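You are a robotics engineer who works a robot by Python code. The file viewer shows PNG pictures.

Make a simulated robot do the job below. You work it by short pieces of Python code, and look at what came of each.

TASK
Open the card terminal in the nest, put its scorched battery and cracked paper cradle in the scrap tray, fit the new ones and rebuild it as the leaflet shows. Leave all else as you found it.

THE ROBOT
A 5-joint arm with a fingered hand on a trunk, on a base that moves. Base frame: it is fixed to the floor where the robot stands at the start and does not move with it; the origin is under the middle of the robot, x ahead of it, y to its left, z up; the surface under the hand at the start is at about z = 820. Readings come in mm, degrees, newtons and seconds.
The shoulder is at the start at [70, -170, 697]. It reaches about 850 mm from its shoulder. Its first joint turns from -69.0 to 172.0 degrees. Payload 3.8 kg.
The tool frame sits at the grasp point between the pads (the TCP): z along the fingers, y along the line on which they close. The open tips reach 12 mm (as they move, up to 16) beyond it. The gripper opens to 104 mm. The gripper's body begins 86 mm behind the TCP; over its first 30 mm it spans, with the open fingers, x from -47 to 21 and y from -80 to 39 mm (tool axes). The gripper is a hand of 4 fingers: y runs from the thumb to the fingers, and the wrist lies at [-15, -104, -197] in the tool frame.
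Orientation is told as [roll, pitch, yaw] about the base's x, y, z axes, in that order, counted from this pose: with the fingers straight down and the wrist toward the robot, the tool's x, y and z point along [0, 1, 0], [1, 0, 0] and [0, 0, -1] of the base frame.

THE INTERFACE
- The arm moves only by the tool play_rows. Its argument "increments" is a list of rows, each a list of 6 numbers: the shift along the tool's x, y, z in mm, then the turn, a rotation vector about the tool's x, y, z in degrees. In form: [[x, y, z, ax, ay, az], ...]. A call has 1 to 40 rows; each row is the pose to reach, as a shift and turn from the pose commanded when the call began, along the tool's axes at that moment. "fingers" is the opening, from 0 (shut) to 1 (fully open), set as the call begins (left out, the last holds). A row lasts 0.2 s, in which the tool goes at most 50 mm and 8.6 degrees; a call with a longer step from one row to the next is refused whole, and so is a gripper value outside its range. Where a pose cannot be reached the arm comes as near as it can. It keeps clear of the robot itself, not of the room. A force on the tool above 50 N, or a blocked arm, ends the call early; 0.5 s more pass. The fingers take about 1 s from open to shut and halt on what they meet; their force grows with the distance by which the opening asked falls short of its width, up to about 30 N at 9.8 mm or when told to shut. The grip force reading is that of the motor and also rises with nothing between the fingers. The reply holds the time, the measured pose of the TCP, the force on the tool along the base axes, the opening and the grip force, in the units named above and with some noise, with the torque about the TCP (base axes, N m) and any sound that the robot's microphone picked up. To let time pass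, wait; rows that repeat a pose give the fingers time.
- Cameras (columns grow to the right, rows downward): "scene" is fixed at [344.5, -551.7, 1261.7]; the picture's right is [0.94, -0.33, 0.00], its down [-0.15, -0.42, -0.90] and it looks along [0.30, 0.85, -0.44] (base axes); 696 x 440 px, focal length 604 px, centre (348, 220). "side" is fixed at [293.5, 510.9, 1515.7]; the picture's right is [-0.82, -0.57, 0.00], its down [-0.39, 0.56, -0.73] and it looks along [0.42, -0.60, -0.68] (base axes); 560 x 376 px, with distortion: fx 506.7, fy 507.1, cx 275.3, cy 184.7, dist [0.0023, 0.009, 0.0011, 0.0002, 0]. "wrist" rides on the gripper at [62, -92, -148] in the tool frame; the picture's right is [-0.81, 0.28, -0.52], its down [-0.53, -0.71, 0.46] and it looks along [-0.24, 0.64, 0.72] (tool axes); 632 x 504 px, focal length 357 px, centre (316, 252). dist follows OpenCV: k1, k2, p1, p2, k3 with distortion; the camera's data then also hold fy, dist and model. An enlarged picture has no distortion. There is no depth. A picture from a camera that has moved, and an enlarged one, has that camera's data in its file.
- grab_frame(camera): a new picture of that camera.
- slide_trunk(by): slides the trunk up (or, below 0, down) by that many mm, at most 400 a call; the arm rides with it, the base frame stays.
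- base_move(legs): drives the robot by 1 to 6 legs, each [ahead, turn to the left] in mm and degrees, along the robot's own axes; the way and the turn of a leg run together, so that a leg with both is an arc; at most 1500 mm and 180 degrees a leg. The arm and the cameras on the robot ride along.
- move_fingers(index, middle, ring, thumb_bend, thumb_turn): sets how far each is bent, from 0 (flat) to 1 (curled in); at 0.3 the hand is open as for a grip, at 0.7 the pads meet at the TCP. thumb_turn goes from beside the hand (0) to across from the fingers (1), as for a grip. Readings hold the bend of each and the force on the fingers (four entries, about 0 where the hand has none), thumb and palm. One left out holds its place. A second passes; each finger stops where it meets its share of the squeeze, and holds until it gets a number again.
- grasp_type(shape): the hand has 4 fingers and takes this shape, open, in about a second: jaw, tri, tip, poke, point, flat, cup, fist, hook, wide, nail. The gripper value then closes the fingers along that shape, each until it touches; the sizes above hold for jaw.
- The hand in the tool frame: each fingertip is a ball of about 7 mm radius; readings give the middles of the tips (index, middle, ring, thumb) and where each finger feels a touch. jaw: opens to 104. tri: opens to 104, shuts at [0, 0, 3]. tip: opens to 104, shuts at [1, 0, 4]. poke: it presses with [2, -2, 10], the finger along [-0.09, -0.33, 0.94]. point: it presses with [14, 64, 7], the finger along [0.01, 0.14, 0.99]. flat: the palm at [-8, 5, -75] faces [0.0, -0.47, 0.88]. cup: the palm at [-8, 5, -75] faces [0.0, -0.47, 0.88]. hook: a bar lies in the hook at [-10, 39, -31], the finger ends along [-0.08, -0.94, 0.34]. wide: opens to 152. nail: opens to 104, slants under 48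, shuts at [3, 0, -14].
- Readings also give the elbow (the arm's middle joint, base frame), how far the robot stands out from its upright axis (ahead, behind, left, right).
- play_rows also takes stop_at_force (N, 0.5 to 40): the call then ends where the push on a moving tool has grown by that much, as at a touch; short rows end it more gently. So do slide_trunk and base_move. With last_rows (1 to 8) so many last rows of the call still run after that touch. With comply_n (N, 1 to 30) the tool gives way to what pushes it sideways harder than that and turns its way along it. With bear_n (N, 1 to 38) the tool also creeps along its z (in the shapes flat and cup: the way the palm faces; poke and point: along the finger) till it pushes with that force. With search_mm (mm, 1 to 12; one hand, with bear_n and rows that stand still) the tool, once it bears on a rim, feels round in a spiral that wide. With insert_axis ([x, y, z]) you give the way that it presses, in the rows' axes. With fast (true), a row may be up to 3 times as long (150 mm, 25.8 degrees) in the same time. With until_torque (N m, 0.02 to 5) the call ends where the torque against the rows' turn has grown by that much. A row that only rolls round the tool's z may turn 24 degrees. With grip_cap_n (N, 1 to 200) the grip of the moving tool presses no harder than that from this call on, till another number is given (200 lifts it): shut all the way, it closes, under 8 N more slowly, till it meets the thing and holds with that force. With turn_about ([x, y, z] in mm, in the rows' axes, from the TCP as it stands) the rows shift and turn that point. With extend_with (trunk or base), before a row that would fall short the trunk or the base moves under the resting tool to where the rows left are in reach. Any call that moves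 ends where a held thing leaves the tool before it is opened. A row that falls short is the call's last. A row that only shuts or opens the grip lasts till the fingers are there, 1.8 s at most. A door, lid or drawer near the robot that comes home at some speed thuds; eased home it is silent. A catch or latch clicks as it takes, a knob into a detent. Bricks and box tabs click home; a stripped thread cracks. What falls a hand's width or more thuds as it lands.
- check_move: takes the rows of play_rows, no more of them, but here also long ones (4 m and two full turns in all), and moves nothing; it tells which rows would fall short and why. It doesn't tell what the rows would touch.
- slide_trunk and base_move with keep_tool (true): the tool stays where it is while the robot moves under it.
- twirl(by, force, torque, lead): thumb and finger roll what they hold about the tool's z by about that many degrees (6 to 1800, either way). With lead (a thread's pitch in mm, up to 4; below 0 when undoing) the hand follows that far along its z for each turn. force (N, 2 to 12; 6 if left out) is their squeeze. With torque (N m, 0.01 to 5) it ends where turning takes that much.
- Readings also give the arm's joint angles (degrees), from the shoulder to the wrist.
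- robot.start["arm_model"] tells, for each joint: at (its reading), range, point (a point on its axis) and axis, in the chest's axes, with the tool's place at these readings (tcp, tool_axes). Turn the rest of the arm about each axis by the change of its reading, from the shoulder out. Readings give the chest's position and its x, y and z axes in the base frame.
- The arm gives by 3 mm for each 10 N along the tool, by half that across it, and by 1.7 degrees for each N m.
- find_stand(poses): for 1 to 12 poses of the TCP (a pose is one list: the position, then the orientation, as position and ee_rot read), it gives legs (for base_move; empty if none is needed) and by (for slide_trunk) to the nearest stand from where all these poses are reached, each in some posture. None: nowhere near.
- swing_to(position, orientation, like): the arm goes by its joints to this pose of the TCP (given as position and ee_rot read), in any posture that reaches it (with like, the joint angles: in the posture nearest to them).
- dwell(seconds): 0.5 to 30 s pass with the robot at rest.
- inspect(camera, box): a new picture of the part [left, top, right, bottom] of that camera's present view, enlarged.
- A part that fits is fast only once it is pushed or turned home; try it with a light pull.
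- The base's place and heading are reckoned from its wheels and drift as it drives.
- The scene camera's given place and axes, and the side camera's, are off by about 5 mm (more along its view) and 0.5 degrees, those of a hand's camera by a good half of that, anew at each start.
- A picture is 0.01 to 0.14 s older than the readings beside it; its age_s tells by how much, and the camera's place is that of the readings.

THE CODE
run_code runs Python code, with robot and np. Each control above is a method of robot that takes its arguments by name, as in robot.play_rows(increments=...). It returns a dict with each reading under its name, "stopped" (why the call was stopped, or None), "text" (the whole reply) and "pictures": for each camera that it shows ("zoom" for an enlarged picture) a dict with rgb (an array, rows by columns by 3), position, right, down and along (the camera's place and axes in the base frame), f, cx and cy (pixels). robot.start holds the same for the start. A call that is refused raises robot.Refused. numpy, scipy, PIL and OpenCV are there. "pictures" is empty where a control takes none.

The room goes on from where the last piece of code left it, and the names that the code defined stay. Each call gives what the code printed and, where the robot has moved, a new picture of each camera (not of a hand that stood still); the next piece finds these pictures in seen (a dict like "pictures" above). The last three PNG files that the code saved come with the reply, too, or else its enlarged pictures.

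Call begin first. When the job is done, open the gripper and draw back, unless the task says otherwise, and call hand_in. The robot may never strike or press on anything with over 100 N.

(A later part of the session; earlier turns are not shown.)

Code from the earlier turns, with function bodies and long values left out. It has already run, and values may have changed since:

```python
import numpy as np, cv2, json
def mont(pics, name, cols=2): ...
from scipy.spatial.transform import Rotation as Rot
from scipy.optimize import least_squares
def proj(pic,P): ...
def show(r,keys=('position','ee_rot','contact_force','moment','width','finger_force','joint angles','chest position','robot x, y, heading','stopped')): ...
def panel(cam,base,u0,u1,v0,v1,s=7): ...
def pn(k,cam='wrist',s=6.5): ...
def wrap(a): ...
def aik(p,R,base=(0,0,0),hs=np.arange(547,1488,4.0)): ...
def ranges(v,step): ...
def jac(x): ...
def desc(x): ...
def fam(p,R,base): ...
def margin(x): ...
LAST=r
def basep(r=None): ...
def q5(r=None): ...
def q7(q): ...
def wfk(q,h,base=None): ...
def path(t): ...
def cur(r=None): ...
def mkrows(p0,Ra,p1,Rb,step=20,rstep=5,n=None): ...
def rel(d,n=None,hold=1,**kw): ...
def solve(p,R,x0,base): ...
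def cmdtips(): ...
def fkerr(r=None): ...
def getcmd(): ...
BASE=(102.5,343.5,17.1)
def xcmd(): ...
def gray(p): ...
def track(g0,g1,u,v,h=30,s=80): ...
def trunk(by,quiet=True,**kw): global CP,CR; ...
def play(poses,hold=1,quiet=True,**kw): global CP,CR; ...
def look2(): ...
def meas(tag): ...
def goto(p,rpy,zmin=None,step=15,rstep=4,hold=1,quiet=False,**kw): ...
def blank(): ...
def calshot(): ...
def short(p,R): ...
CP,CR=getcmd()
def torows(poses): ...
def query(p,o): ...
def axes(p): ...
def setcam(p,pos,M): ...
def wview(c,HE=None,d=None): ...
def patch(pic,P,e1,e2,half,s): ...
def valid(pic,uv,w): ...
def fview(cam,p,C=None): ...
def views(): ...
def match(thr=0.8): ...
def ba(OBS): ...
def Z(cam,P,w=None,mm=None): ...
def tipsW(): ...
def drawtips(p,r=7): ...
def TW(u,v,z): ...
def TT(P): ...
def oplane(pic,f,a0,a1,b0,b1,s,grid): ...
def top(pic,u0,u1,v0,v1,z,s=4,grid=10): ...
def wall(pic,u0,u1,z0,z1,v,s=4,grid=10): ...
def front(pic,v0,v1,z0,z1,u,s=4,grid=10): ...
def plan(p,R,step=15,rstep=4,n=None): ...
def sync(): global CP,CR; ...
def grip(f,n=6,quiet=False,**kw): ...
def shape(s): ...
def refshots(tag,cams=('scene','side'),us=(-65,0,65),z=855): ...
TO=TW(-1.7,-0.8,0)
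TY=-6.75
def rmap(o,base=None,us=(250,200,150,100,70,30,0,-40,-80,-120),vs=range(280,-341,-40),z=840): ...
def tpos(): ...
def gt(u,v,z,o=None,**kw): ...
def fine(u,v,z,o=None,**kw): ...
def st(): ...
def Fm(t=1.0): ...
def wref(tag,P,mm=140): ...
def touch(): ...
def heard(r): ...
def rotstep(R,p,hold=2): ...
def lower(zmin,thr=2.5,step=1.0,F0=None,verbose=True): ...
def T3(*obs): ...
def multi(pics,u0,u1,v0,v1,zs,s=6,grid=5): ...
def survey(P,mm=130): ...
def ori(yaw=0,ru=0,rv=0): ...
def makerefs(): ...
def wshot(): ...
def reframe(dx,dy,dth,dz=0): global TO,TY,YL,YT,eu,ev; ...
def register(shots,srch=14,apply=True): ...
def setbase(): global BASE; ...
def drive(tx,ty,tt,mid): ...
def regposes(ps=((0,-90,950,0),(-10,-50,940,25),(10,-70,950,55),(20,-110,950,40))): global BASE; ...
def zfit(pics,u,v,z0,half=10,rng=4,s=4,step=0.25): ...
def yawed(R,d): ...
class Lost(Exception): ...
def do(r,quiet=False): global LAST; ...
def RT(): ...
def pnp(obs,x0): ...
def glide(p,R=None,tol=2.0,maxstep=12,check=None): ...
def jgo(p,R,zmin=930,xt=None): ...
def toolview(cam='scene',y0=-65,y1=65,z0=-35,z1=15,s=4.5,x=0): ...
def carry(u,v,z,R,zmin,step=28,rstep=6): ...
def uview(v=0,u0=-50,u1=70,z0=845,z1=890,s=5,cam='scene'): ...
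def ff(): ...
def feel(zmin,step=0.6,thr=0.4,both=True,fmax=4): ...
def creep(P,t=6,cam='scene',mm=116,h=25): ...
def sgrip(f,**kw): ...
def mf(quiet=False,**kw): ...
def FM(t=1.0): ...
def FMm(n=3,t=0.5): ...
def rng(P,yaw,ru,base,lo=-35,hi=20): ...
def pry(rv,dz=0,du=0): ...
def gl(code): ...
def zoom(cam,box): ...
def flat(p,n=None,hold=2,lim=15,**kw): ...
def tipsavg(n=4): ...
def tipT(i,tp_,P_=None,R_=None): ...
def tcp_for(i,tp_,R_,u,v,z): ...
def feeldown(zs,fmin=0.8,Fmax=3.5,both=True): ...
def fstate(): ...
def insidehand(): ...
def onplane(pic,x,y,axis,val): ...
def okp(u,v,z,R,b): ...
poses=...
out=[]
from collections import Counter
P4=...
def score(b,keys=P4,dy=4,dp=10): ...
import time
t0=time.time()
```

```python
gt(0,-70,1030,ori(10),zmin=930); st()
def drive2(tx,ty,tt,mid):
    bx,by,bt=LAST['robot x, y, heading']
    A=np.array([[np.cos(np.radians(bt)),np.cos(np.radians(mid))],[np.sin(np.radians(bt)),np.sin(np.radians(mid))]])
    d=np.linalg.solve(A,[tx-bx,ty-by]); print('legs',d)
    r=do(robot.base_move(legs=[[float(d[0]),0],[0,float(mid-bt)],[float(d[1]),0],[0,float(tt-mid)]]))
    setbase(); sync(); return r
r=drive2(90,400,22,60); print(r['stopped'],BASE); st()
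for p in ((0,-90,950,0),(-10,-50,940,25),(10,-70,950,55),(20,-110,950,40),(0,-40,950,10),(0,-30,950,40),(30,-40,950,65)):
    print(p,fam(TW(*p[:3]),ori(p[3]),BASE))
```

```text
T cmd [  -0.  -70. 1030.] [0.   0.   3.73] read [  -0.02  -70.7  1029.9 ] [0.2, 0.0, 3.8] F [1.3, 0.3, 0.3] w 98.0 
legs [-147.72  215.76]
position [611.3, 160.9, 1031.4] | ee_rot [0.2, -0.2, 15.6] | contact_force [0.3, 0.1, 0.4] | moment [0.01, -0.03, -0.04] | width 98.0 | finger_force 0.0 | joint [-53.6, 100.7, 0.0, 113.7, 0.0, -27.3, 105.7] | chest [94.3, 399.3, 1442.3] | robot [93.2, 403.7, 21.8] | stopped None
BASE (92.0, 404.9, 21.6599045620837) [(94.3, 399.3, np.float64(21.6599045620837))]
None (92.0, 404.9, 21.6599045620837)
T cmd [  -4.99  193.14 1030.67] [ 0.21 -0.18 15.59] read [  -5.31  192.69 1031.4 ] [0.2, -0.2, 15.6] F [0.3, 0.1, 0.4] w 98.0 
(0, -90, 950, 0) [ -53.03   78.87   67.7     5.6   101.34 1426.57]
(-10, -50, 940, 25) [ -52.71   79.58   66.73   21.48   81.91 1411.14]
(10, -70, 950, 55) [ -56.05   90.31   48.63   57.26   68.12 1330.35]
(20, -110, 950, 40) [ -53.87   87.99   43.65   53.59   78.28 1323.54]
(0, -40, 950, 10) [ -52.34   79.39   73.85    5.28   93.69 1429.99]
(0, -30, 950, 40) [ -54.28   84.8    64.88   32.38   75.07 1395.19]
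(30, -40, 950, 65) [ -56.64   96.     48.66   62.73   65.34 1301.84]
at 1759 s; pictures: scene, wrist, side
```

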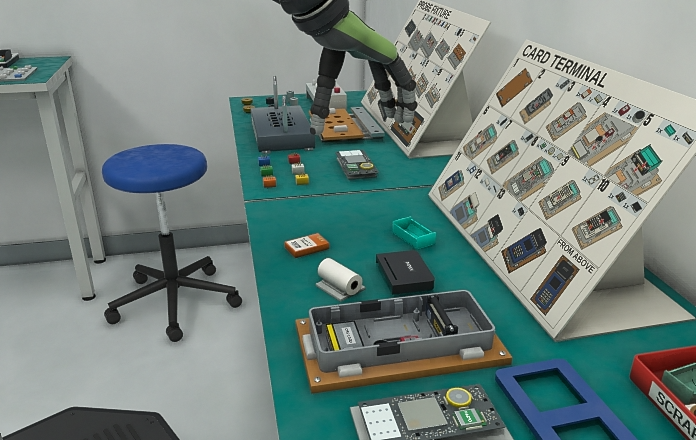

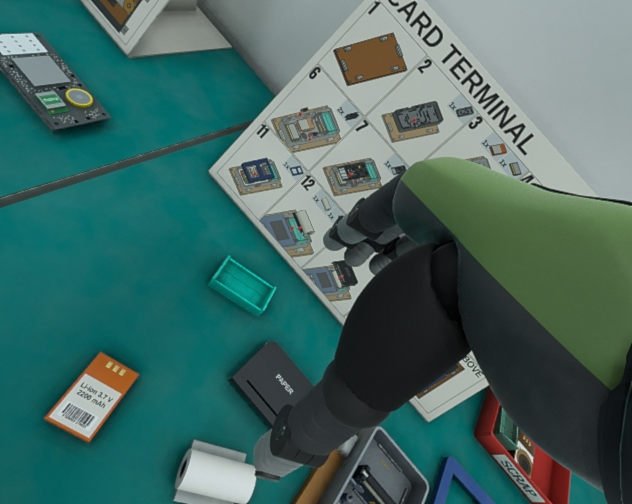

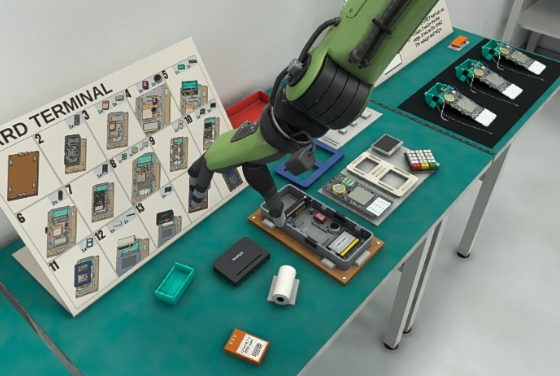

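```python
sh=regposes(); register(sh); register(sh,srch=4); print(TO,TY); st()
```

```text
   >> out of reach, approached as far as the arm can: row 11 (row 11: the arm can't take that pose from this posture; short by 8.0 mm and 1.0 degrees)
   >> out of reach, approached as far as the arm can: row 4 (row 4: the arm can't take that pose from this posture; short by 9.0 mm and 4.0 degrees)
BASE (94.2875, 400.325, 21.668010292592022)
register n 70 dx,dy,dth [2.4  5.68 0.07] median px 0.28
register n 70 dx,dy,dth [ 0.09 -0.05  0.01] median px 0.3
[598.03 -25.59   0.  ] -6.1869268672860445
T cmd [  17.49 -107.37  954.08] [ 0.3  -0.05 37.67] read [  18.31 -107.96  953.8 ] [0.5, 0.1, 37.5] F [0.7, -0.4, 0.0] w 98.0
at 1777 s; pictures: scene, wrist, side
```

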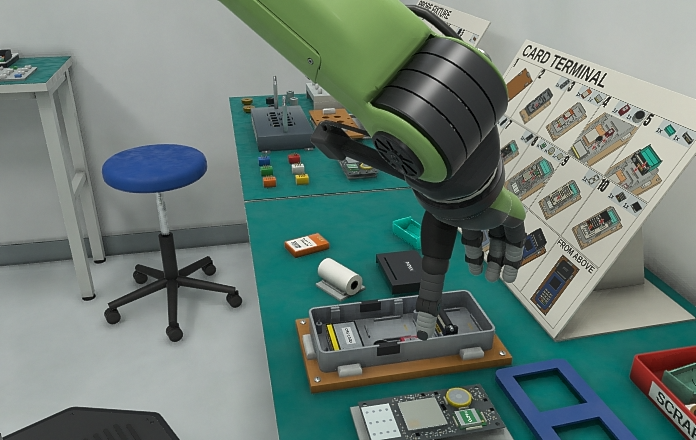

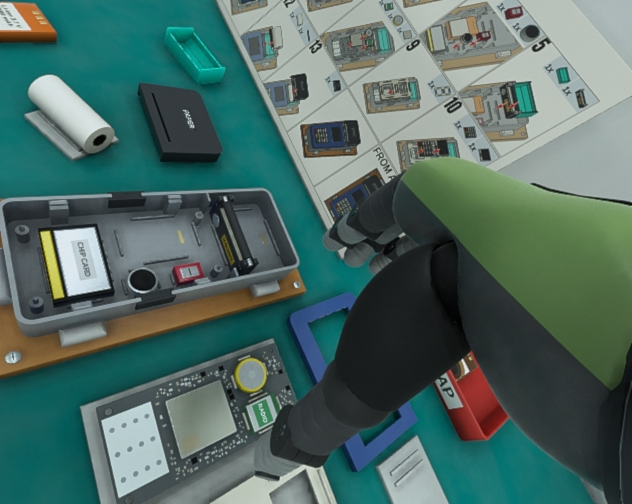

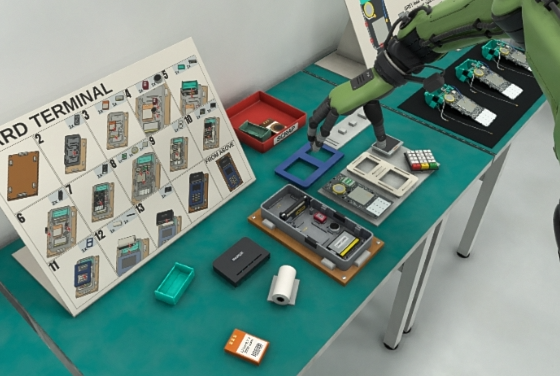

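```python
sync()
fine(-10,-45,925,ori(15),zmin=920)
wa=Z('wrist',TW(0,10,838),mm=130)
fine(10,-45,925,ori(55),zmin=920)
wb=Z('wrist',TW(0,10,838),mm=130)
print(basep(),BASE)
mont([top(wa,-50,50,-20,50,838.5,s=7,grid=10),top(wb,-50,50,-20,50,838.5,s=7,grid=10)],'z1.png',2)
```

```text
T cmd [ -9.87 -44.93 924.89] [-0.02 -0.01  8.81] read [ -9.42 -44.28 925.5 ] [0.2, 0.1, 8.9] F [0.4, -0.4, 0.3] w 98.0 
T cmd [  9.9  -45.18 925.21] [ 0.02 -0.05 48.8 ] read [ 10.33 -44.55 926.7 ] [0.0, -0.1, 48.6] F [0.6, -0.3, 0.3] w 98.0 
(94.2, 401.1, np.float64(21.66734469325489)) (94.2875, 400.325, 21.668010292592022)
at 1789 s; pictures: scene, wrist, side, z1.png
```

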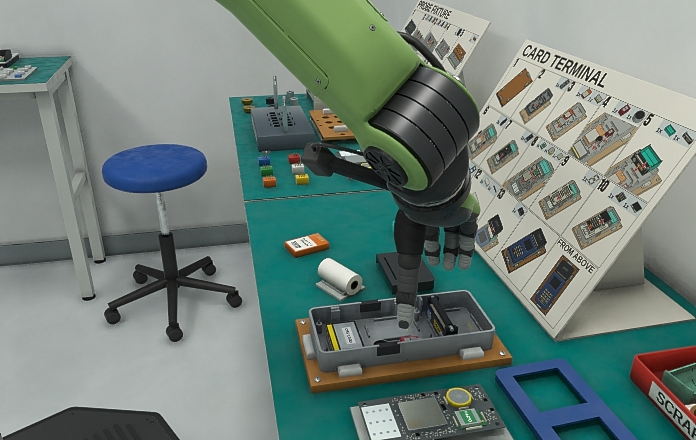

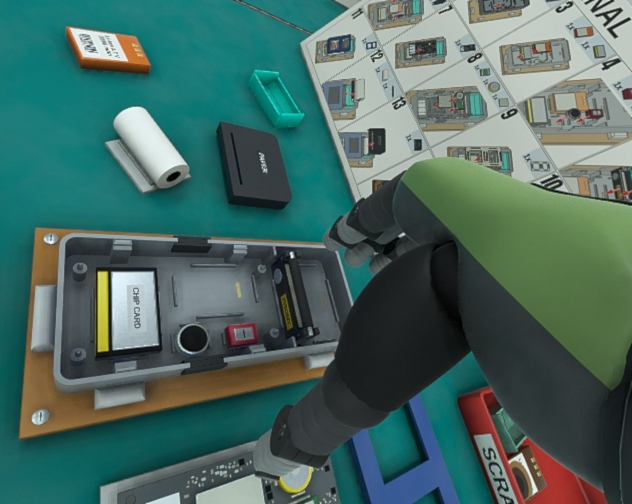

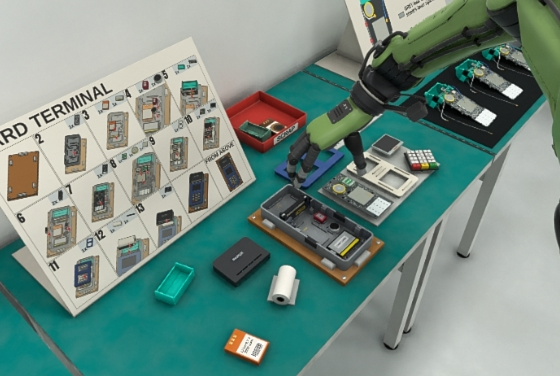

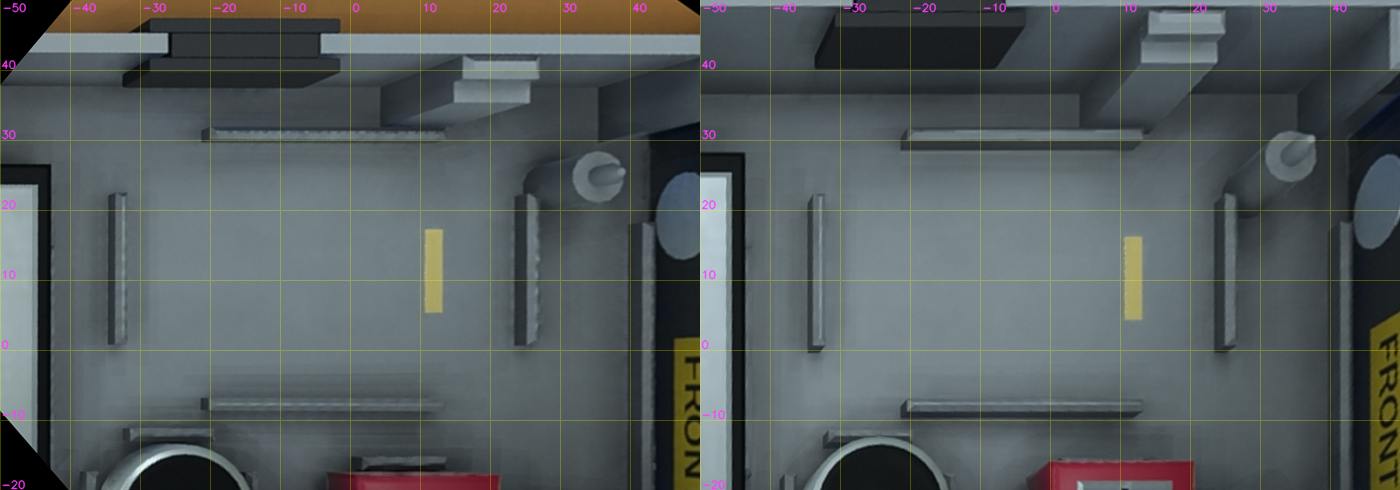

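```python
for p in [(-60,190,915,15),(-50,195,915,35),(-50,200,915,5),(90,170,925,50),(80,180,925,30),(90,160,930,70)]:
    print(p,fam(TW(*p[:3]),ori(p[3]),BASE))
```

```text
(-60, 190, 915, 15) [ -53.94   91.78  123.48  -41.18  102.13 1336.74]
(-50, 195, 915, 35) [ -53.07   91.98  115.42  -21.12   86.27 1345.68]
(-50, 200, 915, 5) [ -59.4   106.84  126.73  -50.86  125.94 1320.  ]
(90, 170, 925, 50) [ -49.8   111.59   86.93   17.19   94.19 1268.58]
(80, 180, 925, 30) [ -52.49  112.24   97.01   -5.61  110.53 1294.77]
(90, 160, 930, 70) [ -49.48  113.99   77.17   39.06   80.52 1240.95]
at 1789 s; pictures: none, as the robot has not moved
```

```python
fine(80,170,930,ori(50),zmin=925)
c1=Z('wrist',TW(97,245,835),mm=100)
fine(60,190,930,ori(20),zmin=925)
c2=Z('wrist',TW(97,245,835),mm=100)
fine(-50,190,915,ori(40),zmin=915)
b1=Z('wrist',TW(-67,246,833),mm=100)
fine(-60,190,915,ori(12),zmin=915)
b2=Z('wrist',TW(-67,246,833),mm=100)
mont([c1,c2,top(b1,-110,-20,210,280,832.5,s=7,grid=10),top(b2,-110,-20,210,280,832.5,s=7,grid=10)],'z1.png',2)
```

```text
T cmd [ 79.93 170.05 930.08] [-0.02  0.03 43.82] read [ 79.37 171.25 930.9 ] [0.0, 0.1, 43.9] F [-0.1, 0.0, -0.4] w 98.0 
T cmd [ 60.05 190.07 930.08] [-0.02  0.03 13.81] read [ 59.71 189.33 930.3 ] [0.1, 0.0, 13.9] F [-0.4, 1.2, 0.0] w 98.0 
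T cmd [-49.98 189.98 915.08] [-0.02  0.03 33.81] read [-49.95 190.42 916.6 ] [0.2, 0.1, 33.7] F [0.5, 0.0, -0.1] w 98.0 
T cmd [-59.88 189.84 915.08] [-0.02  0.03  5.81] read [-60.39 190.29 914.8 ] [0.1, -0.3, 5.9] F [0.3, -0.2, 0.1] w 98.0
at 1809 s; pictures: scene, wrist, side, z1.png
```

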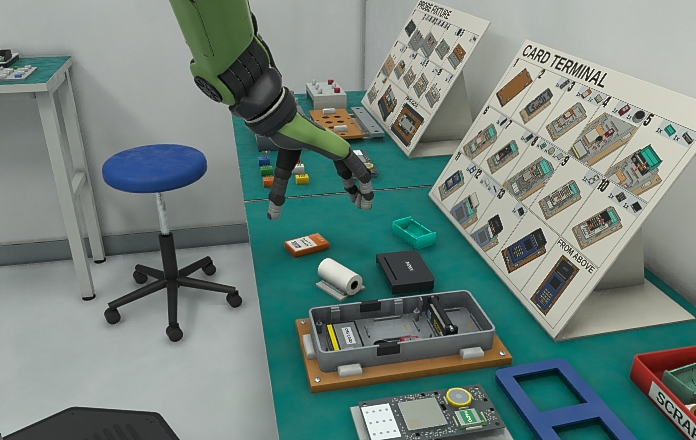

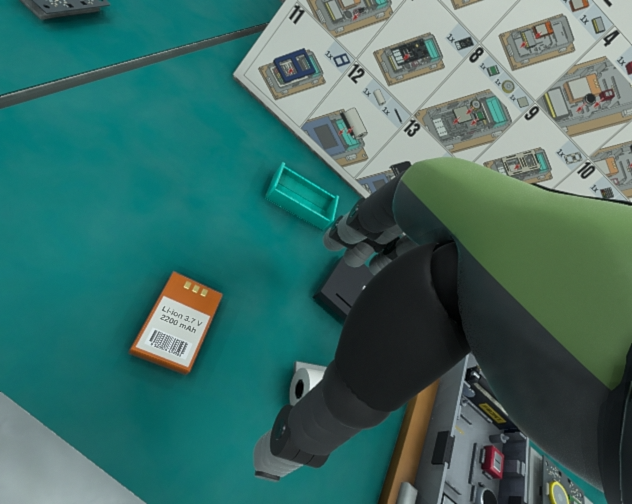

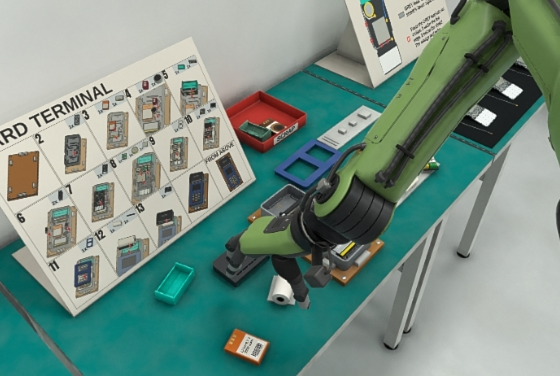

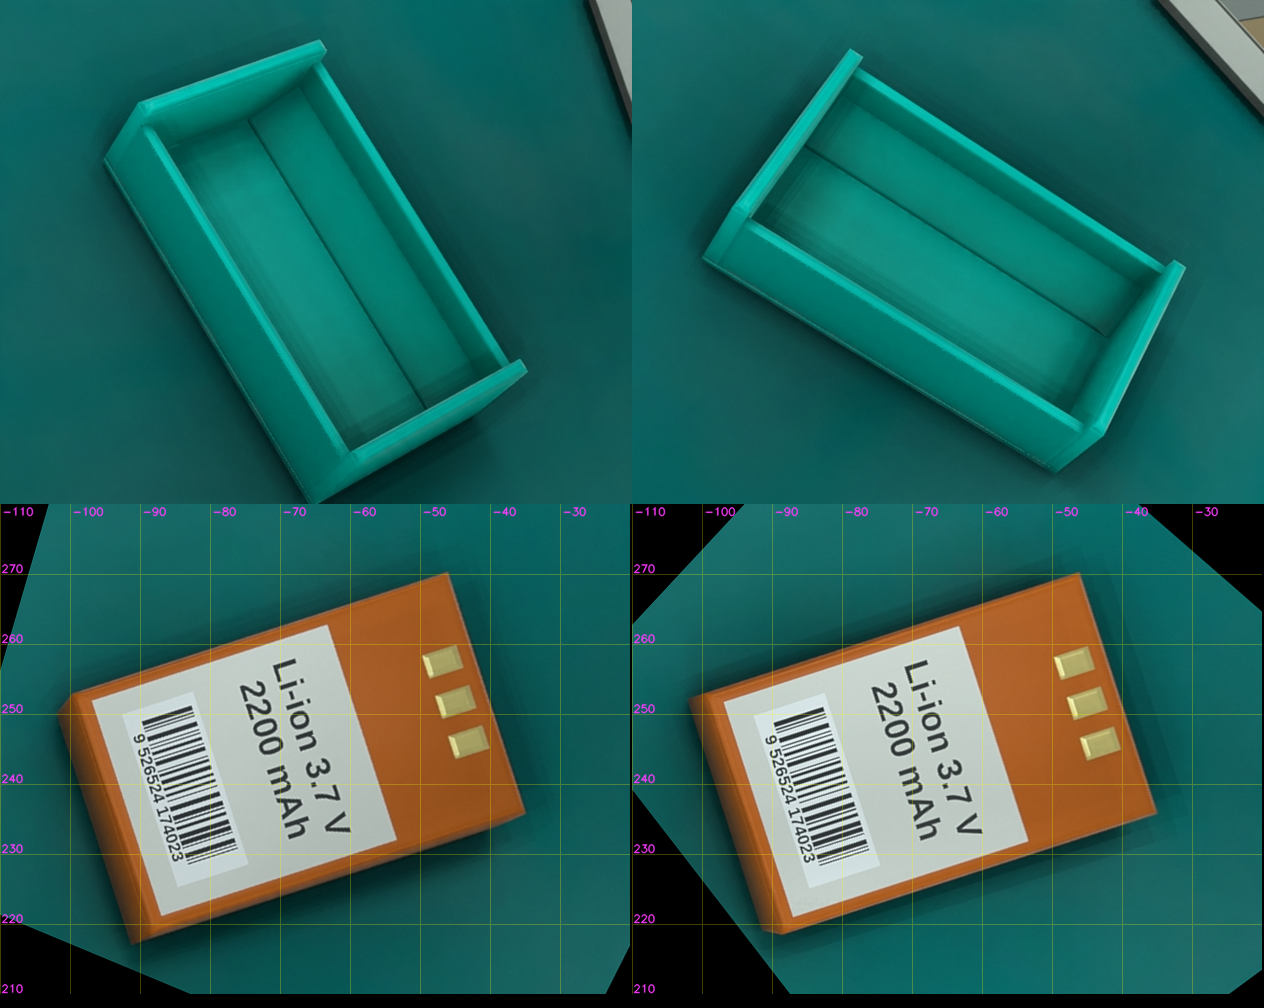

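```python
do(robot.play_rows(increments=[[0]*6],grip_cap_n=200),True)
shape('nail'); sgrip(0.62,quiet=True); sgrip(0.505,quiet=True); mf(index=0.495); robot.dwell(seconds=1.5)
tp=tipsavg(2); print(tp.round(1))
Rm=ori(-5,0,-8); BY=17.7; BC=np.array([-67.2,244.4]); Rmp=yawed(Rm,BY)
e1=np.array([np.cos(np.radians(BY)),np.sin(np.radians(BY))]); e2=np.array([-e1[1],e1[0]])
q=BC-e1*(28.0+5.9)
Pp=tcp_for(3,tp,Rmp,q[0],q[1],832.5+3.9); print(Pp, (Pp[:2]-BC)@e1,(Pp[:2]-BC)@e2)
for i in (0,3):
    t=tipT(i,tp,TW(*Pp),Rmp); print(i,t,(t[:2]-BC)@e1,(t[:2]-BC)@e2)
print(fam(TW(*Pp),Rmp,BASE))
for d in (-6,-3,3,6): print(d,fam(TW(*Pp),yawed(Rmp,d),BASE))
```

```text
{'index': 0.495} [0.56, 0.93, 0.95, 0.38, 1.0] [[5.7, 27.1, 1.4], [-9.0, -2.1, -46.9], [-25.0, -7.6, -55.3], [-0.4, -33.8, -11.2]] [0.1 0.  0.1 0. ]
[[  6.1  34.4   4.4]
 [ -9.   -2.1 -46.9]
 [-25.   -7.6 -55.3]
 [ -0.4 -33.8 -11.2]]
[-65.44 242.29 830.  ] 1.0369549825956819 -2.547386225634255
0 [-32.96 255.89 830.49] 36.11138578811247 0.531243882205851
3 [-99.5  234.09 836.4 ] -33.9 -2.2961808649285716e-13
[ -45.5    87.52  137.58  -57.72   98.76 1188.35]
-6 [ -49.28   99.32  140.86  -65.32  115.35 1171.54]
-3 [ -47.     92.88  139.43  -61.65  106.44 1178.71]
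3 [ -44.68   83.51  135.53  -53.62   92.56 1198.69]
6 [ -44.38   80.89  133.48  -49.49   87.8  1208.29]
at 1818 s; pictures: scene, wrist, side
```

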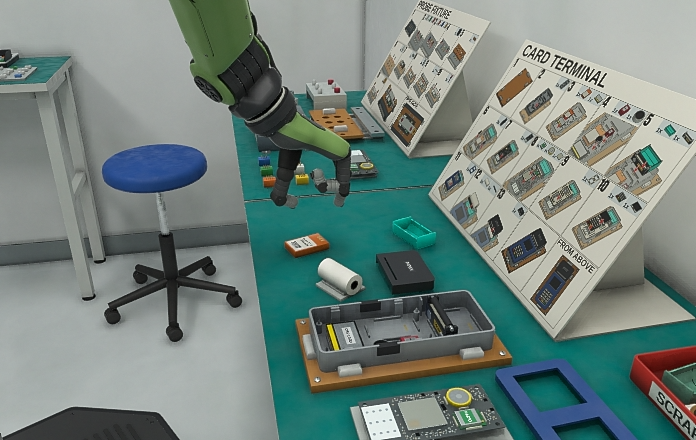

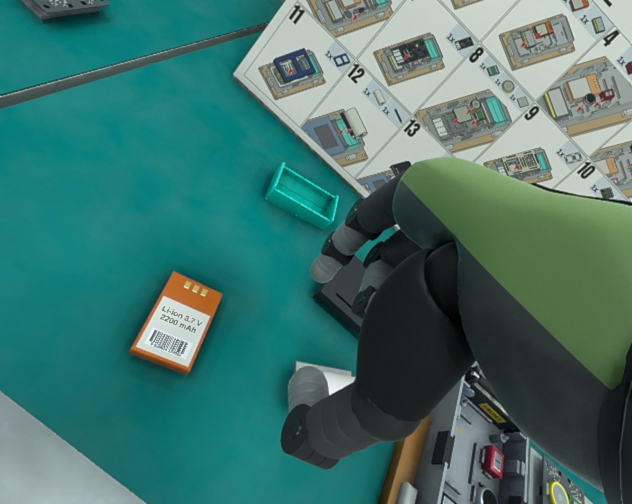

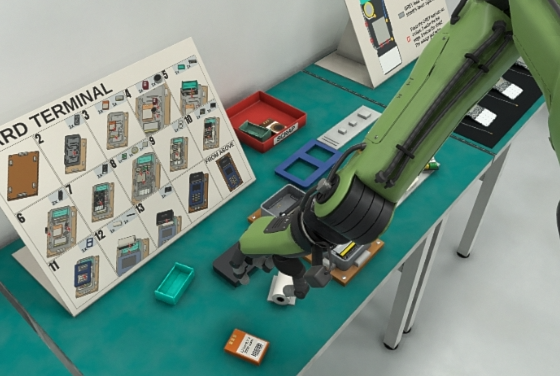

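```python
mf(index=0.475,quiet=True); robot.dwell(seconds=1.5); tp=tipsavg(2); print(tp.round(1))
q=BC-e1*(28.0+6.3)
Pp=tcp_for(3,tp,Rmp,q[0],q[1],836); Pp[2]=827.7
for i in (0,3):
    t=tipT(i,tp,TW(*Pp),Rmp); print(i,t,(t[:2]-BC)@e1,(t[:2]-BC)@e2)
fine(Pp[0],Pp[1],860,Rmp,zmin=880)
trunk(-17); st()
a=Z('scene',TW(BC[0],BC[1],838),mm=120); b=Z('side',TW(BC[0],BC[1],838),mm=120); w=Z('wrist',TW(BC[0],BC[1],836),mm=110)
mont([a,b,w],'z1.png',2)
```

```text
[[  6.6  36.7   4. ]
 [ -9.   -2.1 -46.9]
 [-25.   -7.6 -55.3]
 [ -0.4 -33.8 -11.2]]
0 [-31.28 256.73 828.91] 37.96781986172441 0.8288830229321429
3 [-99.88 233.97 834.1 ] -34.30000000000007 -1.8839516959859436e-13
T cmd [-65.74 242.19 860.07] [ 0.68 -7.98  6.46] read [-64.88 242.82 860.1 ] [0.8, -8.0, 6.7] F [-0.1, 0.3, -0.1] w 57.9 
T cmd [-65.74 242.19 843.07] [ 0.68 -7.98  6.46] read [-66.46 243.45 843.4 ] [0.8, -8.1, 6.7] F [0.9, -0.1, -0.9] w 57.9
at 1828 s; pictures: scene, wrist, side, z1.png
```

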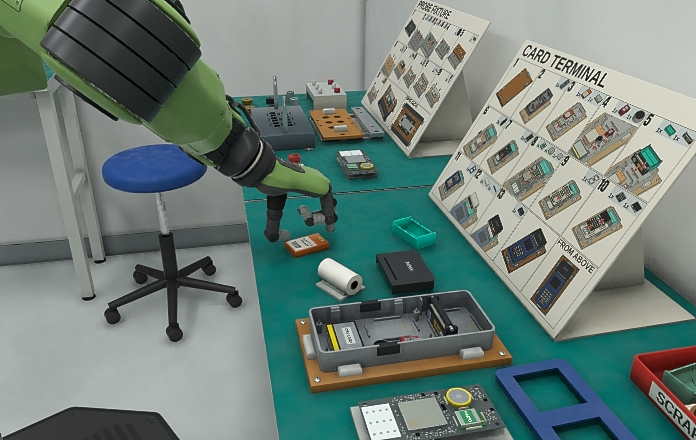

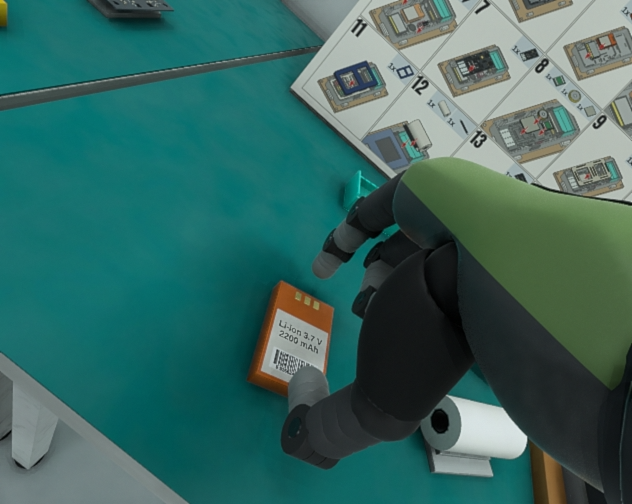

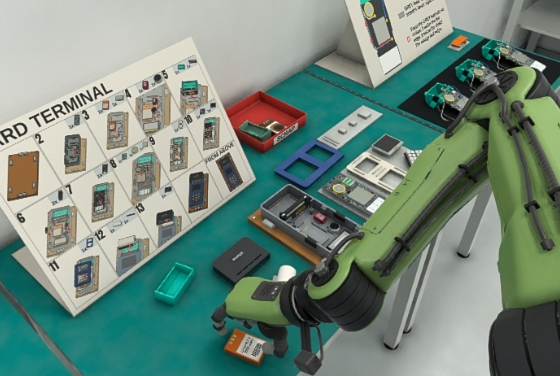

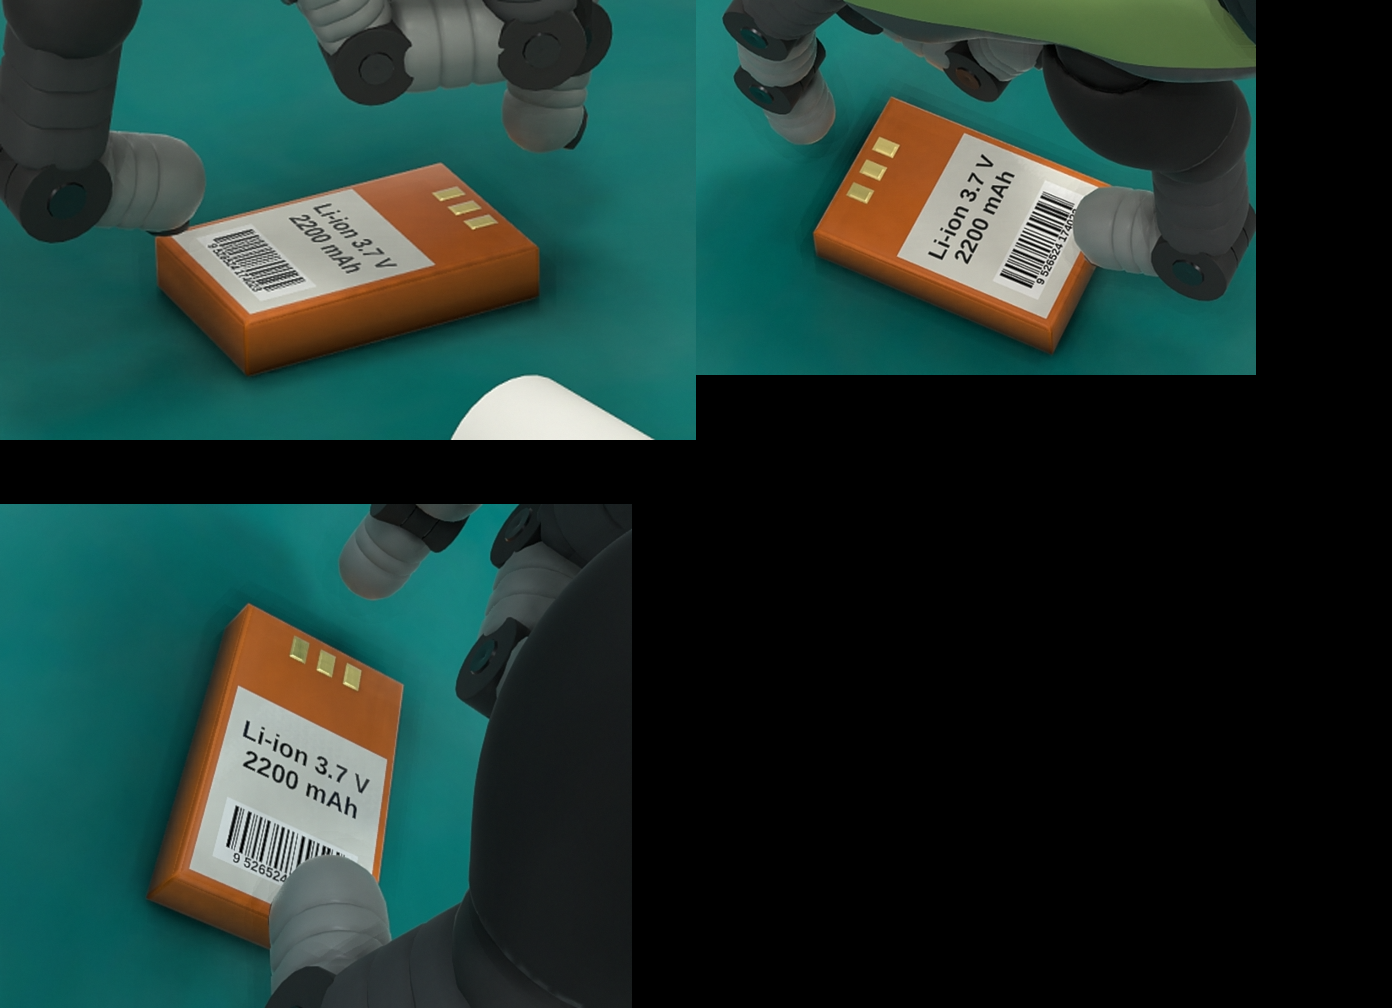

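```python
feeldown([837,833,831,829.5,828.5,827.7],fmin=0.6,Fmax=1.2,both=False)
a=Z('scene',TW(BC[0],BC[1],832),mm=120); b=Z('side',TW(BC[0],BC[1],832),mm=120)
mont([a,b],'z1.png',2)
```

```text
837.0 [0.  0.  0.1 0.1] - [ 0.14  0.15 -0.24] []
833.0 [0.  0.  0.1 0. ] - [ 0.18  0.2  -0.12] []
831.0 [0.1 0.  0.  0.1] - [-0.29 -0.1   0.11] []
829.5 [0.1 0.  0.  0.1] - [0.49 0.05 0.21] []
828.5 [0.1 0.  0.  0.1] - [-0.19  0.11  0.14] []
827.7 [0.  0.  0.  0.1] - [-0.03  0.12  0.22] []
at 1835 s; pictures: scene, wrist, side, z1.png
```

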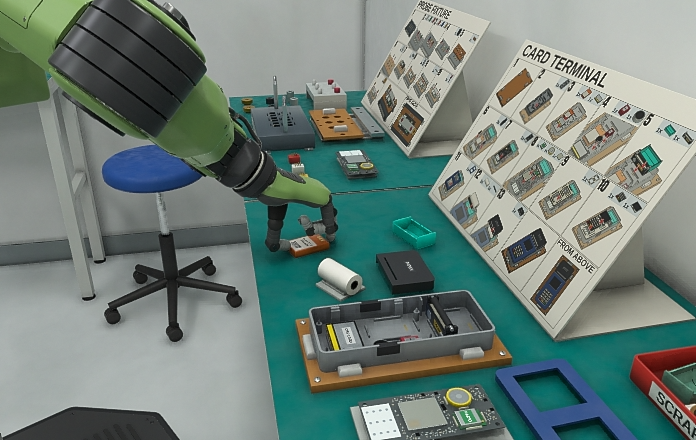

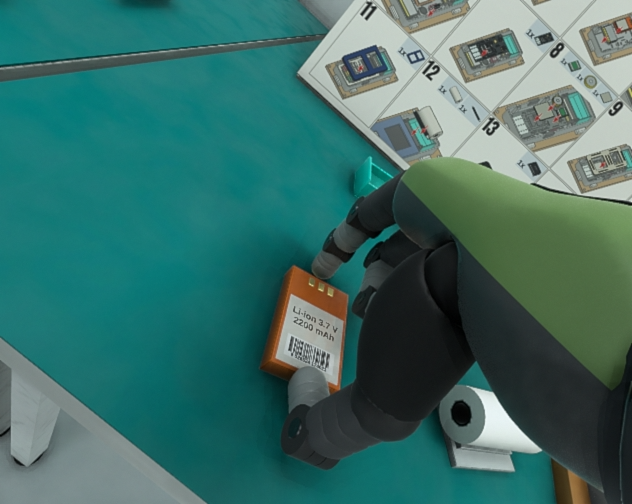

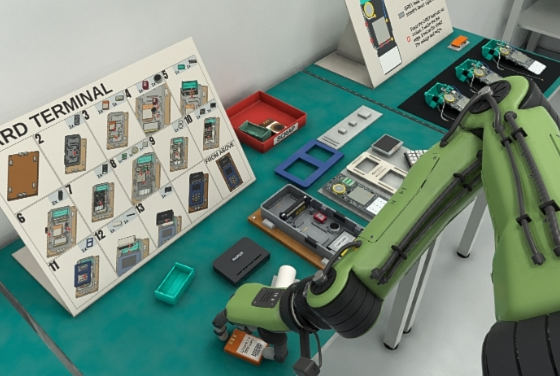

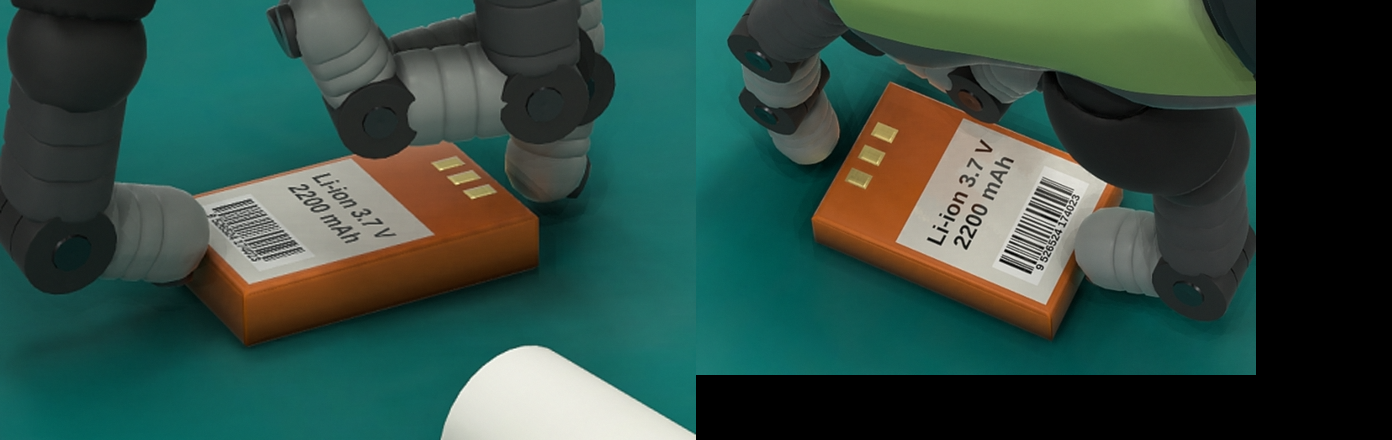

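```python
do(robot.play_rows(increments=[[0]*6],grip_cap_n=16),True)
mf(index=0.53); mf(index=0.60); robot.dwell(seconds=1); print(ff(),touch(),FM(0.5)[0])
for dz in (2,3,5): trunk(dz); print(TT(CP).round(1),ff(),touch(),FM(0.5)[0],heard(LAST))
a=Z('scene',TW(BC[0],BC[1],838),mm=120); b=Z('side',TW(BC[0],BC[1],838),mm=120)
mont([a,b],'z1.png',2)
```

```text
{'index': 0.53} [0.53, 0.93, 0.95, 0.38, 1.0] [[7.0, 29.0, 4.6], [-9.0, -2.1, -46.9], [-25.0, -7.6, -55.3], [0.0, -35.8, -11.2]] [4.5 0.  0.  4.2]
{'index': 0.6} [0.52, 0.93, 0.95, 0.38, 1.0] [[7.2, 29.3, 5.1], [-9.0, -2.1, -46.9], [-25.0, -7.6, -55.3], [0.0, -35.8, -11.2]] [3.5 0.1 0.  3.7]
[3.5 0.1 0.  3.7]  [[6.3, 24.2, 3.8], -, -, [0.2, -31.2, -5.9]] [ 0.52 -0.82  3.53]
[-65.7 242.2 829.7] [3.2 0.  0.1 3.3]  [[6.8, 24.3, 3.9], -, -, [1.2, -31.3, -3.5]] [0.24 0.16 0.85] []
[-65.7 242.2 832.7] [3. 0. 0. 3.]  [[6.1, 22.9, 4.2], -, -, [0.8, -32.0, -3.8]] [ 0.08  0.01 -0.7 ] []
[-65.7 242.2 837.7] [3.1 0.  0.  2.9]  [[6.2, 23.3, 3.5], -, -, [0.9, -32.1, -4.7]] [ 0.44  0.2  -0.1 ] []
at 1843 s; pictures: scene, wrist, side, z1.png
```

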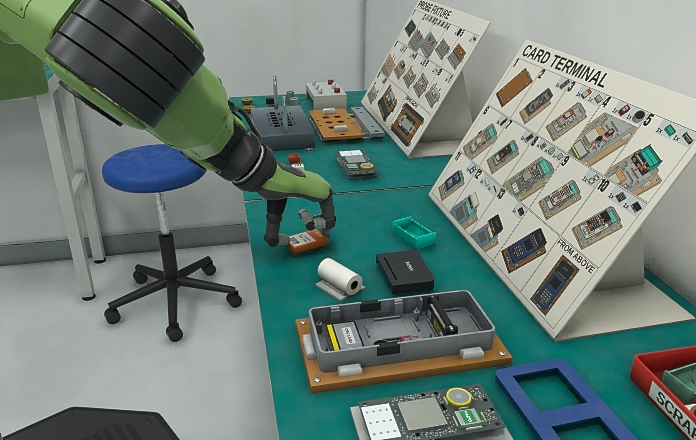

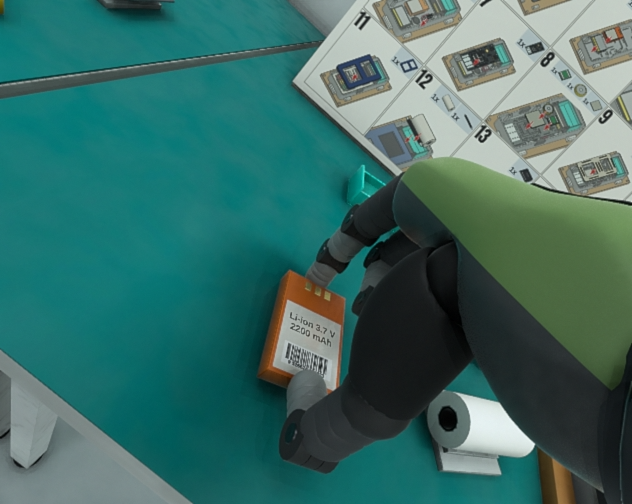

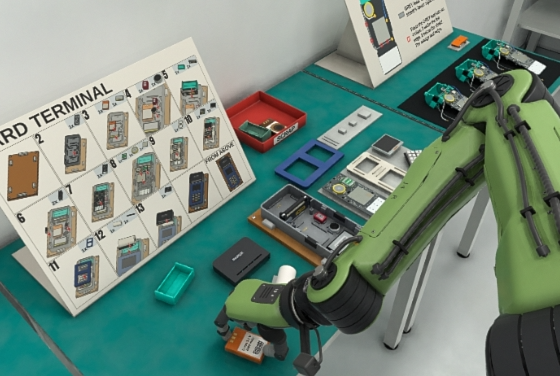

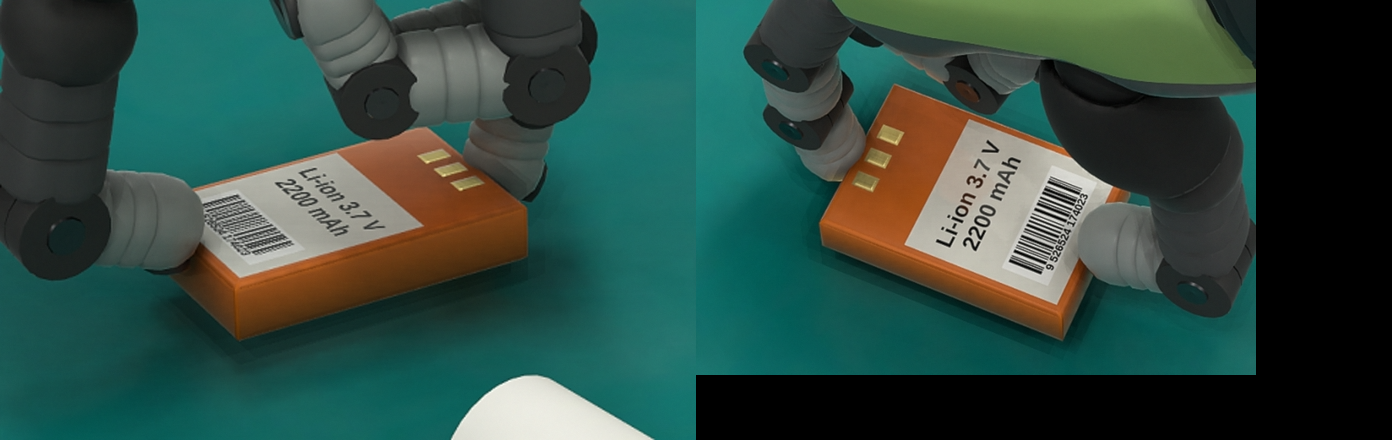

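```python
w1=Z('wrist',TW(BC[0],BC[1],840),mm=90); robot.dwell(seconds=3); w2=Z('wrist',TW(BC[0],BC[1],840),mm=90)
mont([w1,w2],'z1.png',2); print(ff())
```

```text
[3.1 0.  0.  2.9]
at 1846 s; pictures: scene, wrist, side, z1.png
```

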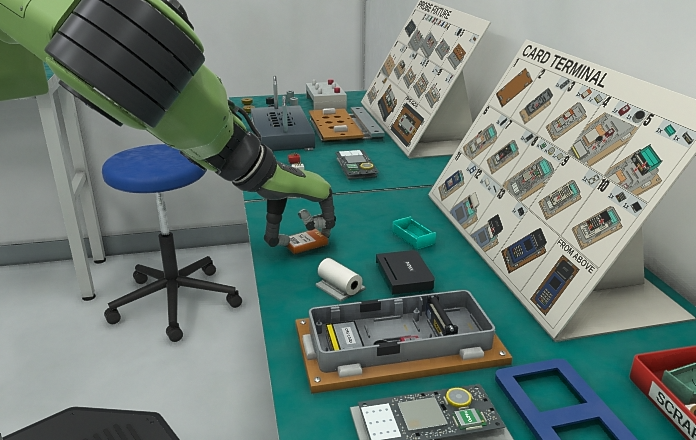

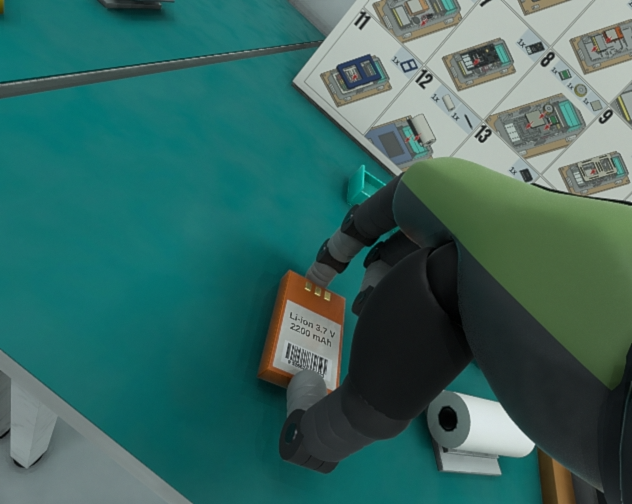

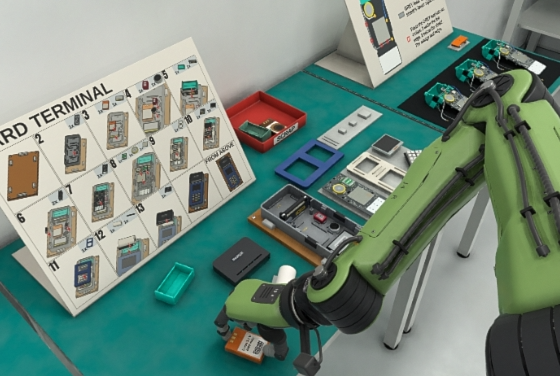

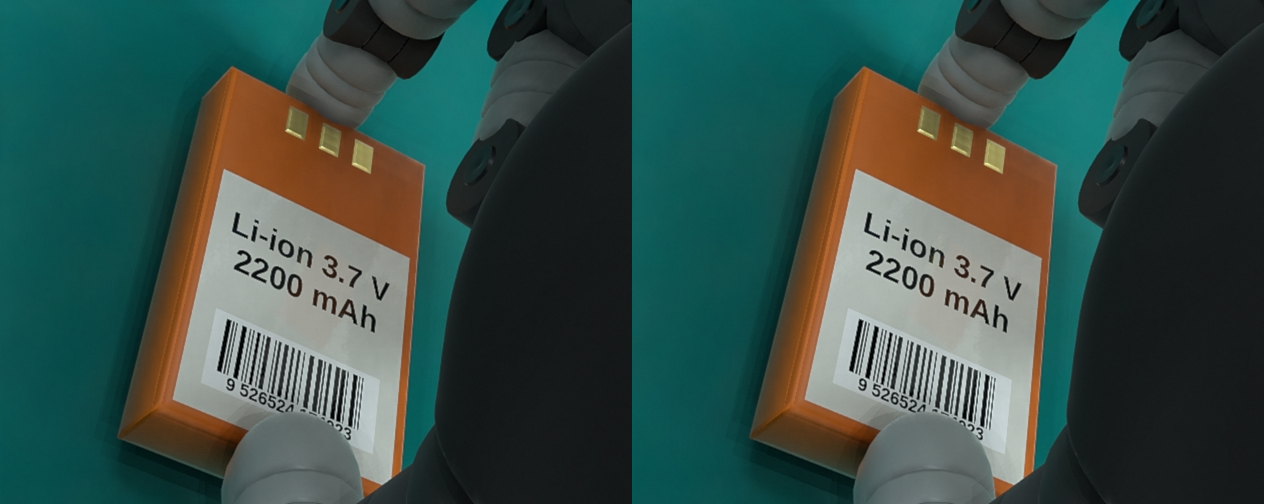

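```python
def mkmodel(pic,Rm_,t_,pts,half=4,s=6):
    M=[]
    for m in pts:
        m=np.array(m,float); P=TO+RT()@(Rm_@m+t_); a=RT()@Rm_[:,0]; b=RT()@Rm_[:,1]
        M.append(dict(m=m,half=half,s=s,ref=cv2.GaussianBlur(patch(pic,P,a,b,half,s)[0],(0,0),1.0)))
    return M
def track(M,pics,R_,t_,srch=(5,2,1),thr=0.8,verbose=True):
    for sr in srch:
        ob=[]
        for pic in pics:
            for L in M:
                P=TO+RT()@(R_@L['m']+t_); a=RT()@R_[:,0]; b=RT()@R_[:,1]
                T_,uv=patch(pic,P,a,b,L['half'],L['s']); H,W=pic['rgb'].shape[:2]
                if uv.min()<0 or uv[...,0].max()>W-1 or uv[...,1].max()>H-1: continue
                I=cv2.GaussianBlur(patch(pic,P,a,b,L['half']+sr,L['s'])[0],(0,0),1.0)
                m=cv2.matchTemplate(I,L['ref'],cv2.TM_CCOEFF_NORMED); _,mx,_,(i,j)=cv2.minMaxLoc(m)
                if mx<thr or not(0<i<m.shape[1]-1 and 0<j<m.shape[0]-1): continue
                sub=lambda a,b,c: 0.5*(a-c)/(a-2*b+c)
                da=(i+sub(*m[j,i-1:i+2]))/L['s']-sr; db=(j+sub(*m[j-1:j+2,i]))/L['s']-sr
                ob.append((pic,L['m'],proj(pic,P+da*a+db*b)))
        def res(x):
            R=Rot.from_rotvec(x[3:]).as_matrix()
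            return np.concatenate([proj(p,TO+RT()@(R@m+x[:3]))-uv for p,m,uv in ob])
        r=least_squares(res,np.r_[t_,Rot.from_matrix(R_).as_rotvec()],loss='soft_l1',f_scale=0.7)
        R_=Rot.from_rotvec(r.x[3:]).as_matrix(); t_=r.x[:3]
    if verbose: print('track n',len(ob),'med px',np.median(np.abs(r.fun)).round(2),'t',t_.round(2),'rpy',Rot.from_matrix(R_).as_euler('xyz',degrees=True).round(2))
    return R_,t_
Rz_=lambda d: Rot.from_euler('z',d,degrees=True).as_matrix()
pts=[(21,6,0),(21,0,0),(21,-6,0),(9,14,0),(9,-14,0),(3,10,0),(3,3,0),(3,-4,0),(3,-10,0),(-3,9,0),(-3,0,0),(-3,-9,0),(-13,11,0),(-13,-11,0),(-20,11,0),(-20,-11,0),(-20,0,0),(-14,0,0)]
MB=mkmodel(b2,Rz_(17.7),np.array([-67.2,244.4,832.5]),pts,half=3.5)
Rb1,tb1=track(MB,[b1],Rz_(17.7),np.array([-67.2,244.4,832.5]))
Rb1,tb1=track(MB,[w2],Rz_(17.7),np.array([-69.5,243.6,840.5]))
a=Z('scene',TW(BC[0],BC[1],840),mm=100); b=Z('side',TW(BC[0],BC[1],840),mm=100)
Rb2,tb2=track(MB,[w2,a,b],Rb1,tb1)
Rb3,tb3=track(MB,[a,b],Rb1,tb1)
print(TT(CP))
```

```text
track n 18 med px 0.04 t [-67.25 244.52 832.74] rpy [-0.04  0.11 17.7 ]
track n 17 med px 0.06 t [-70.62 243.89 840.55] rpy [-0.45 -0.15 18.81]
track n 18 med px 0.19 t [-69.78 244.87 841.53] rpy [-0.51 -0.16 18.94]
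track n 35 med px 0.16 t [-69.54 246.56 840.63] rpy [-0.38 -0.14 18.9 ]
[-65.74 242.19 837.7 ]
at 1846 s; pictures: 3553_zoom.png, 3554_zoom.png
```

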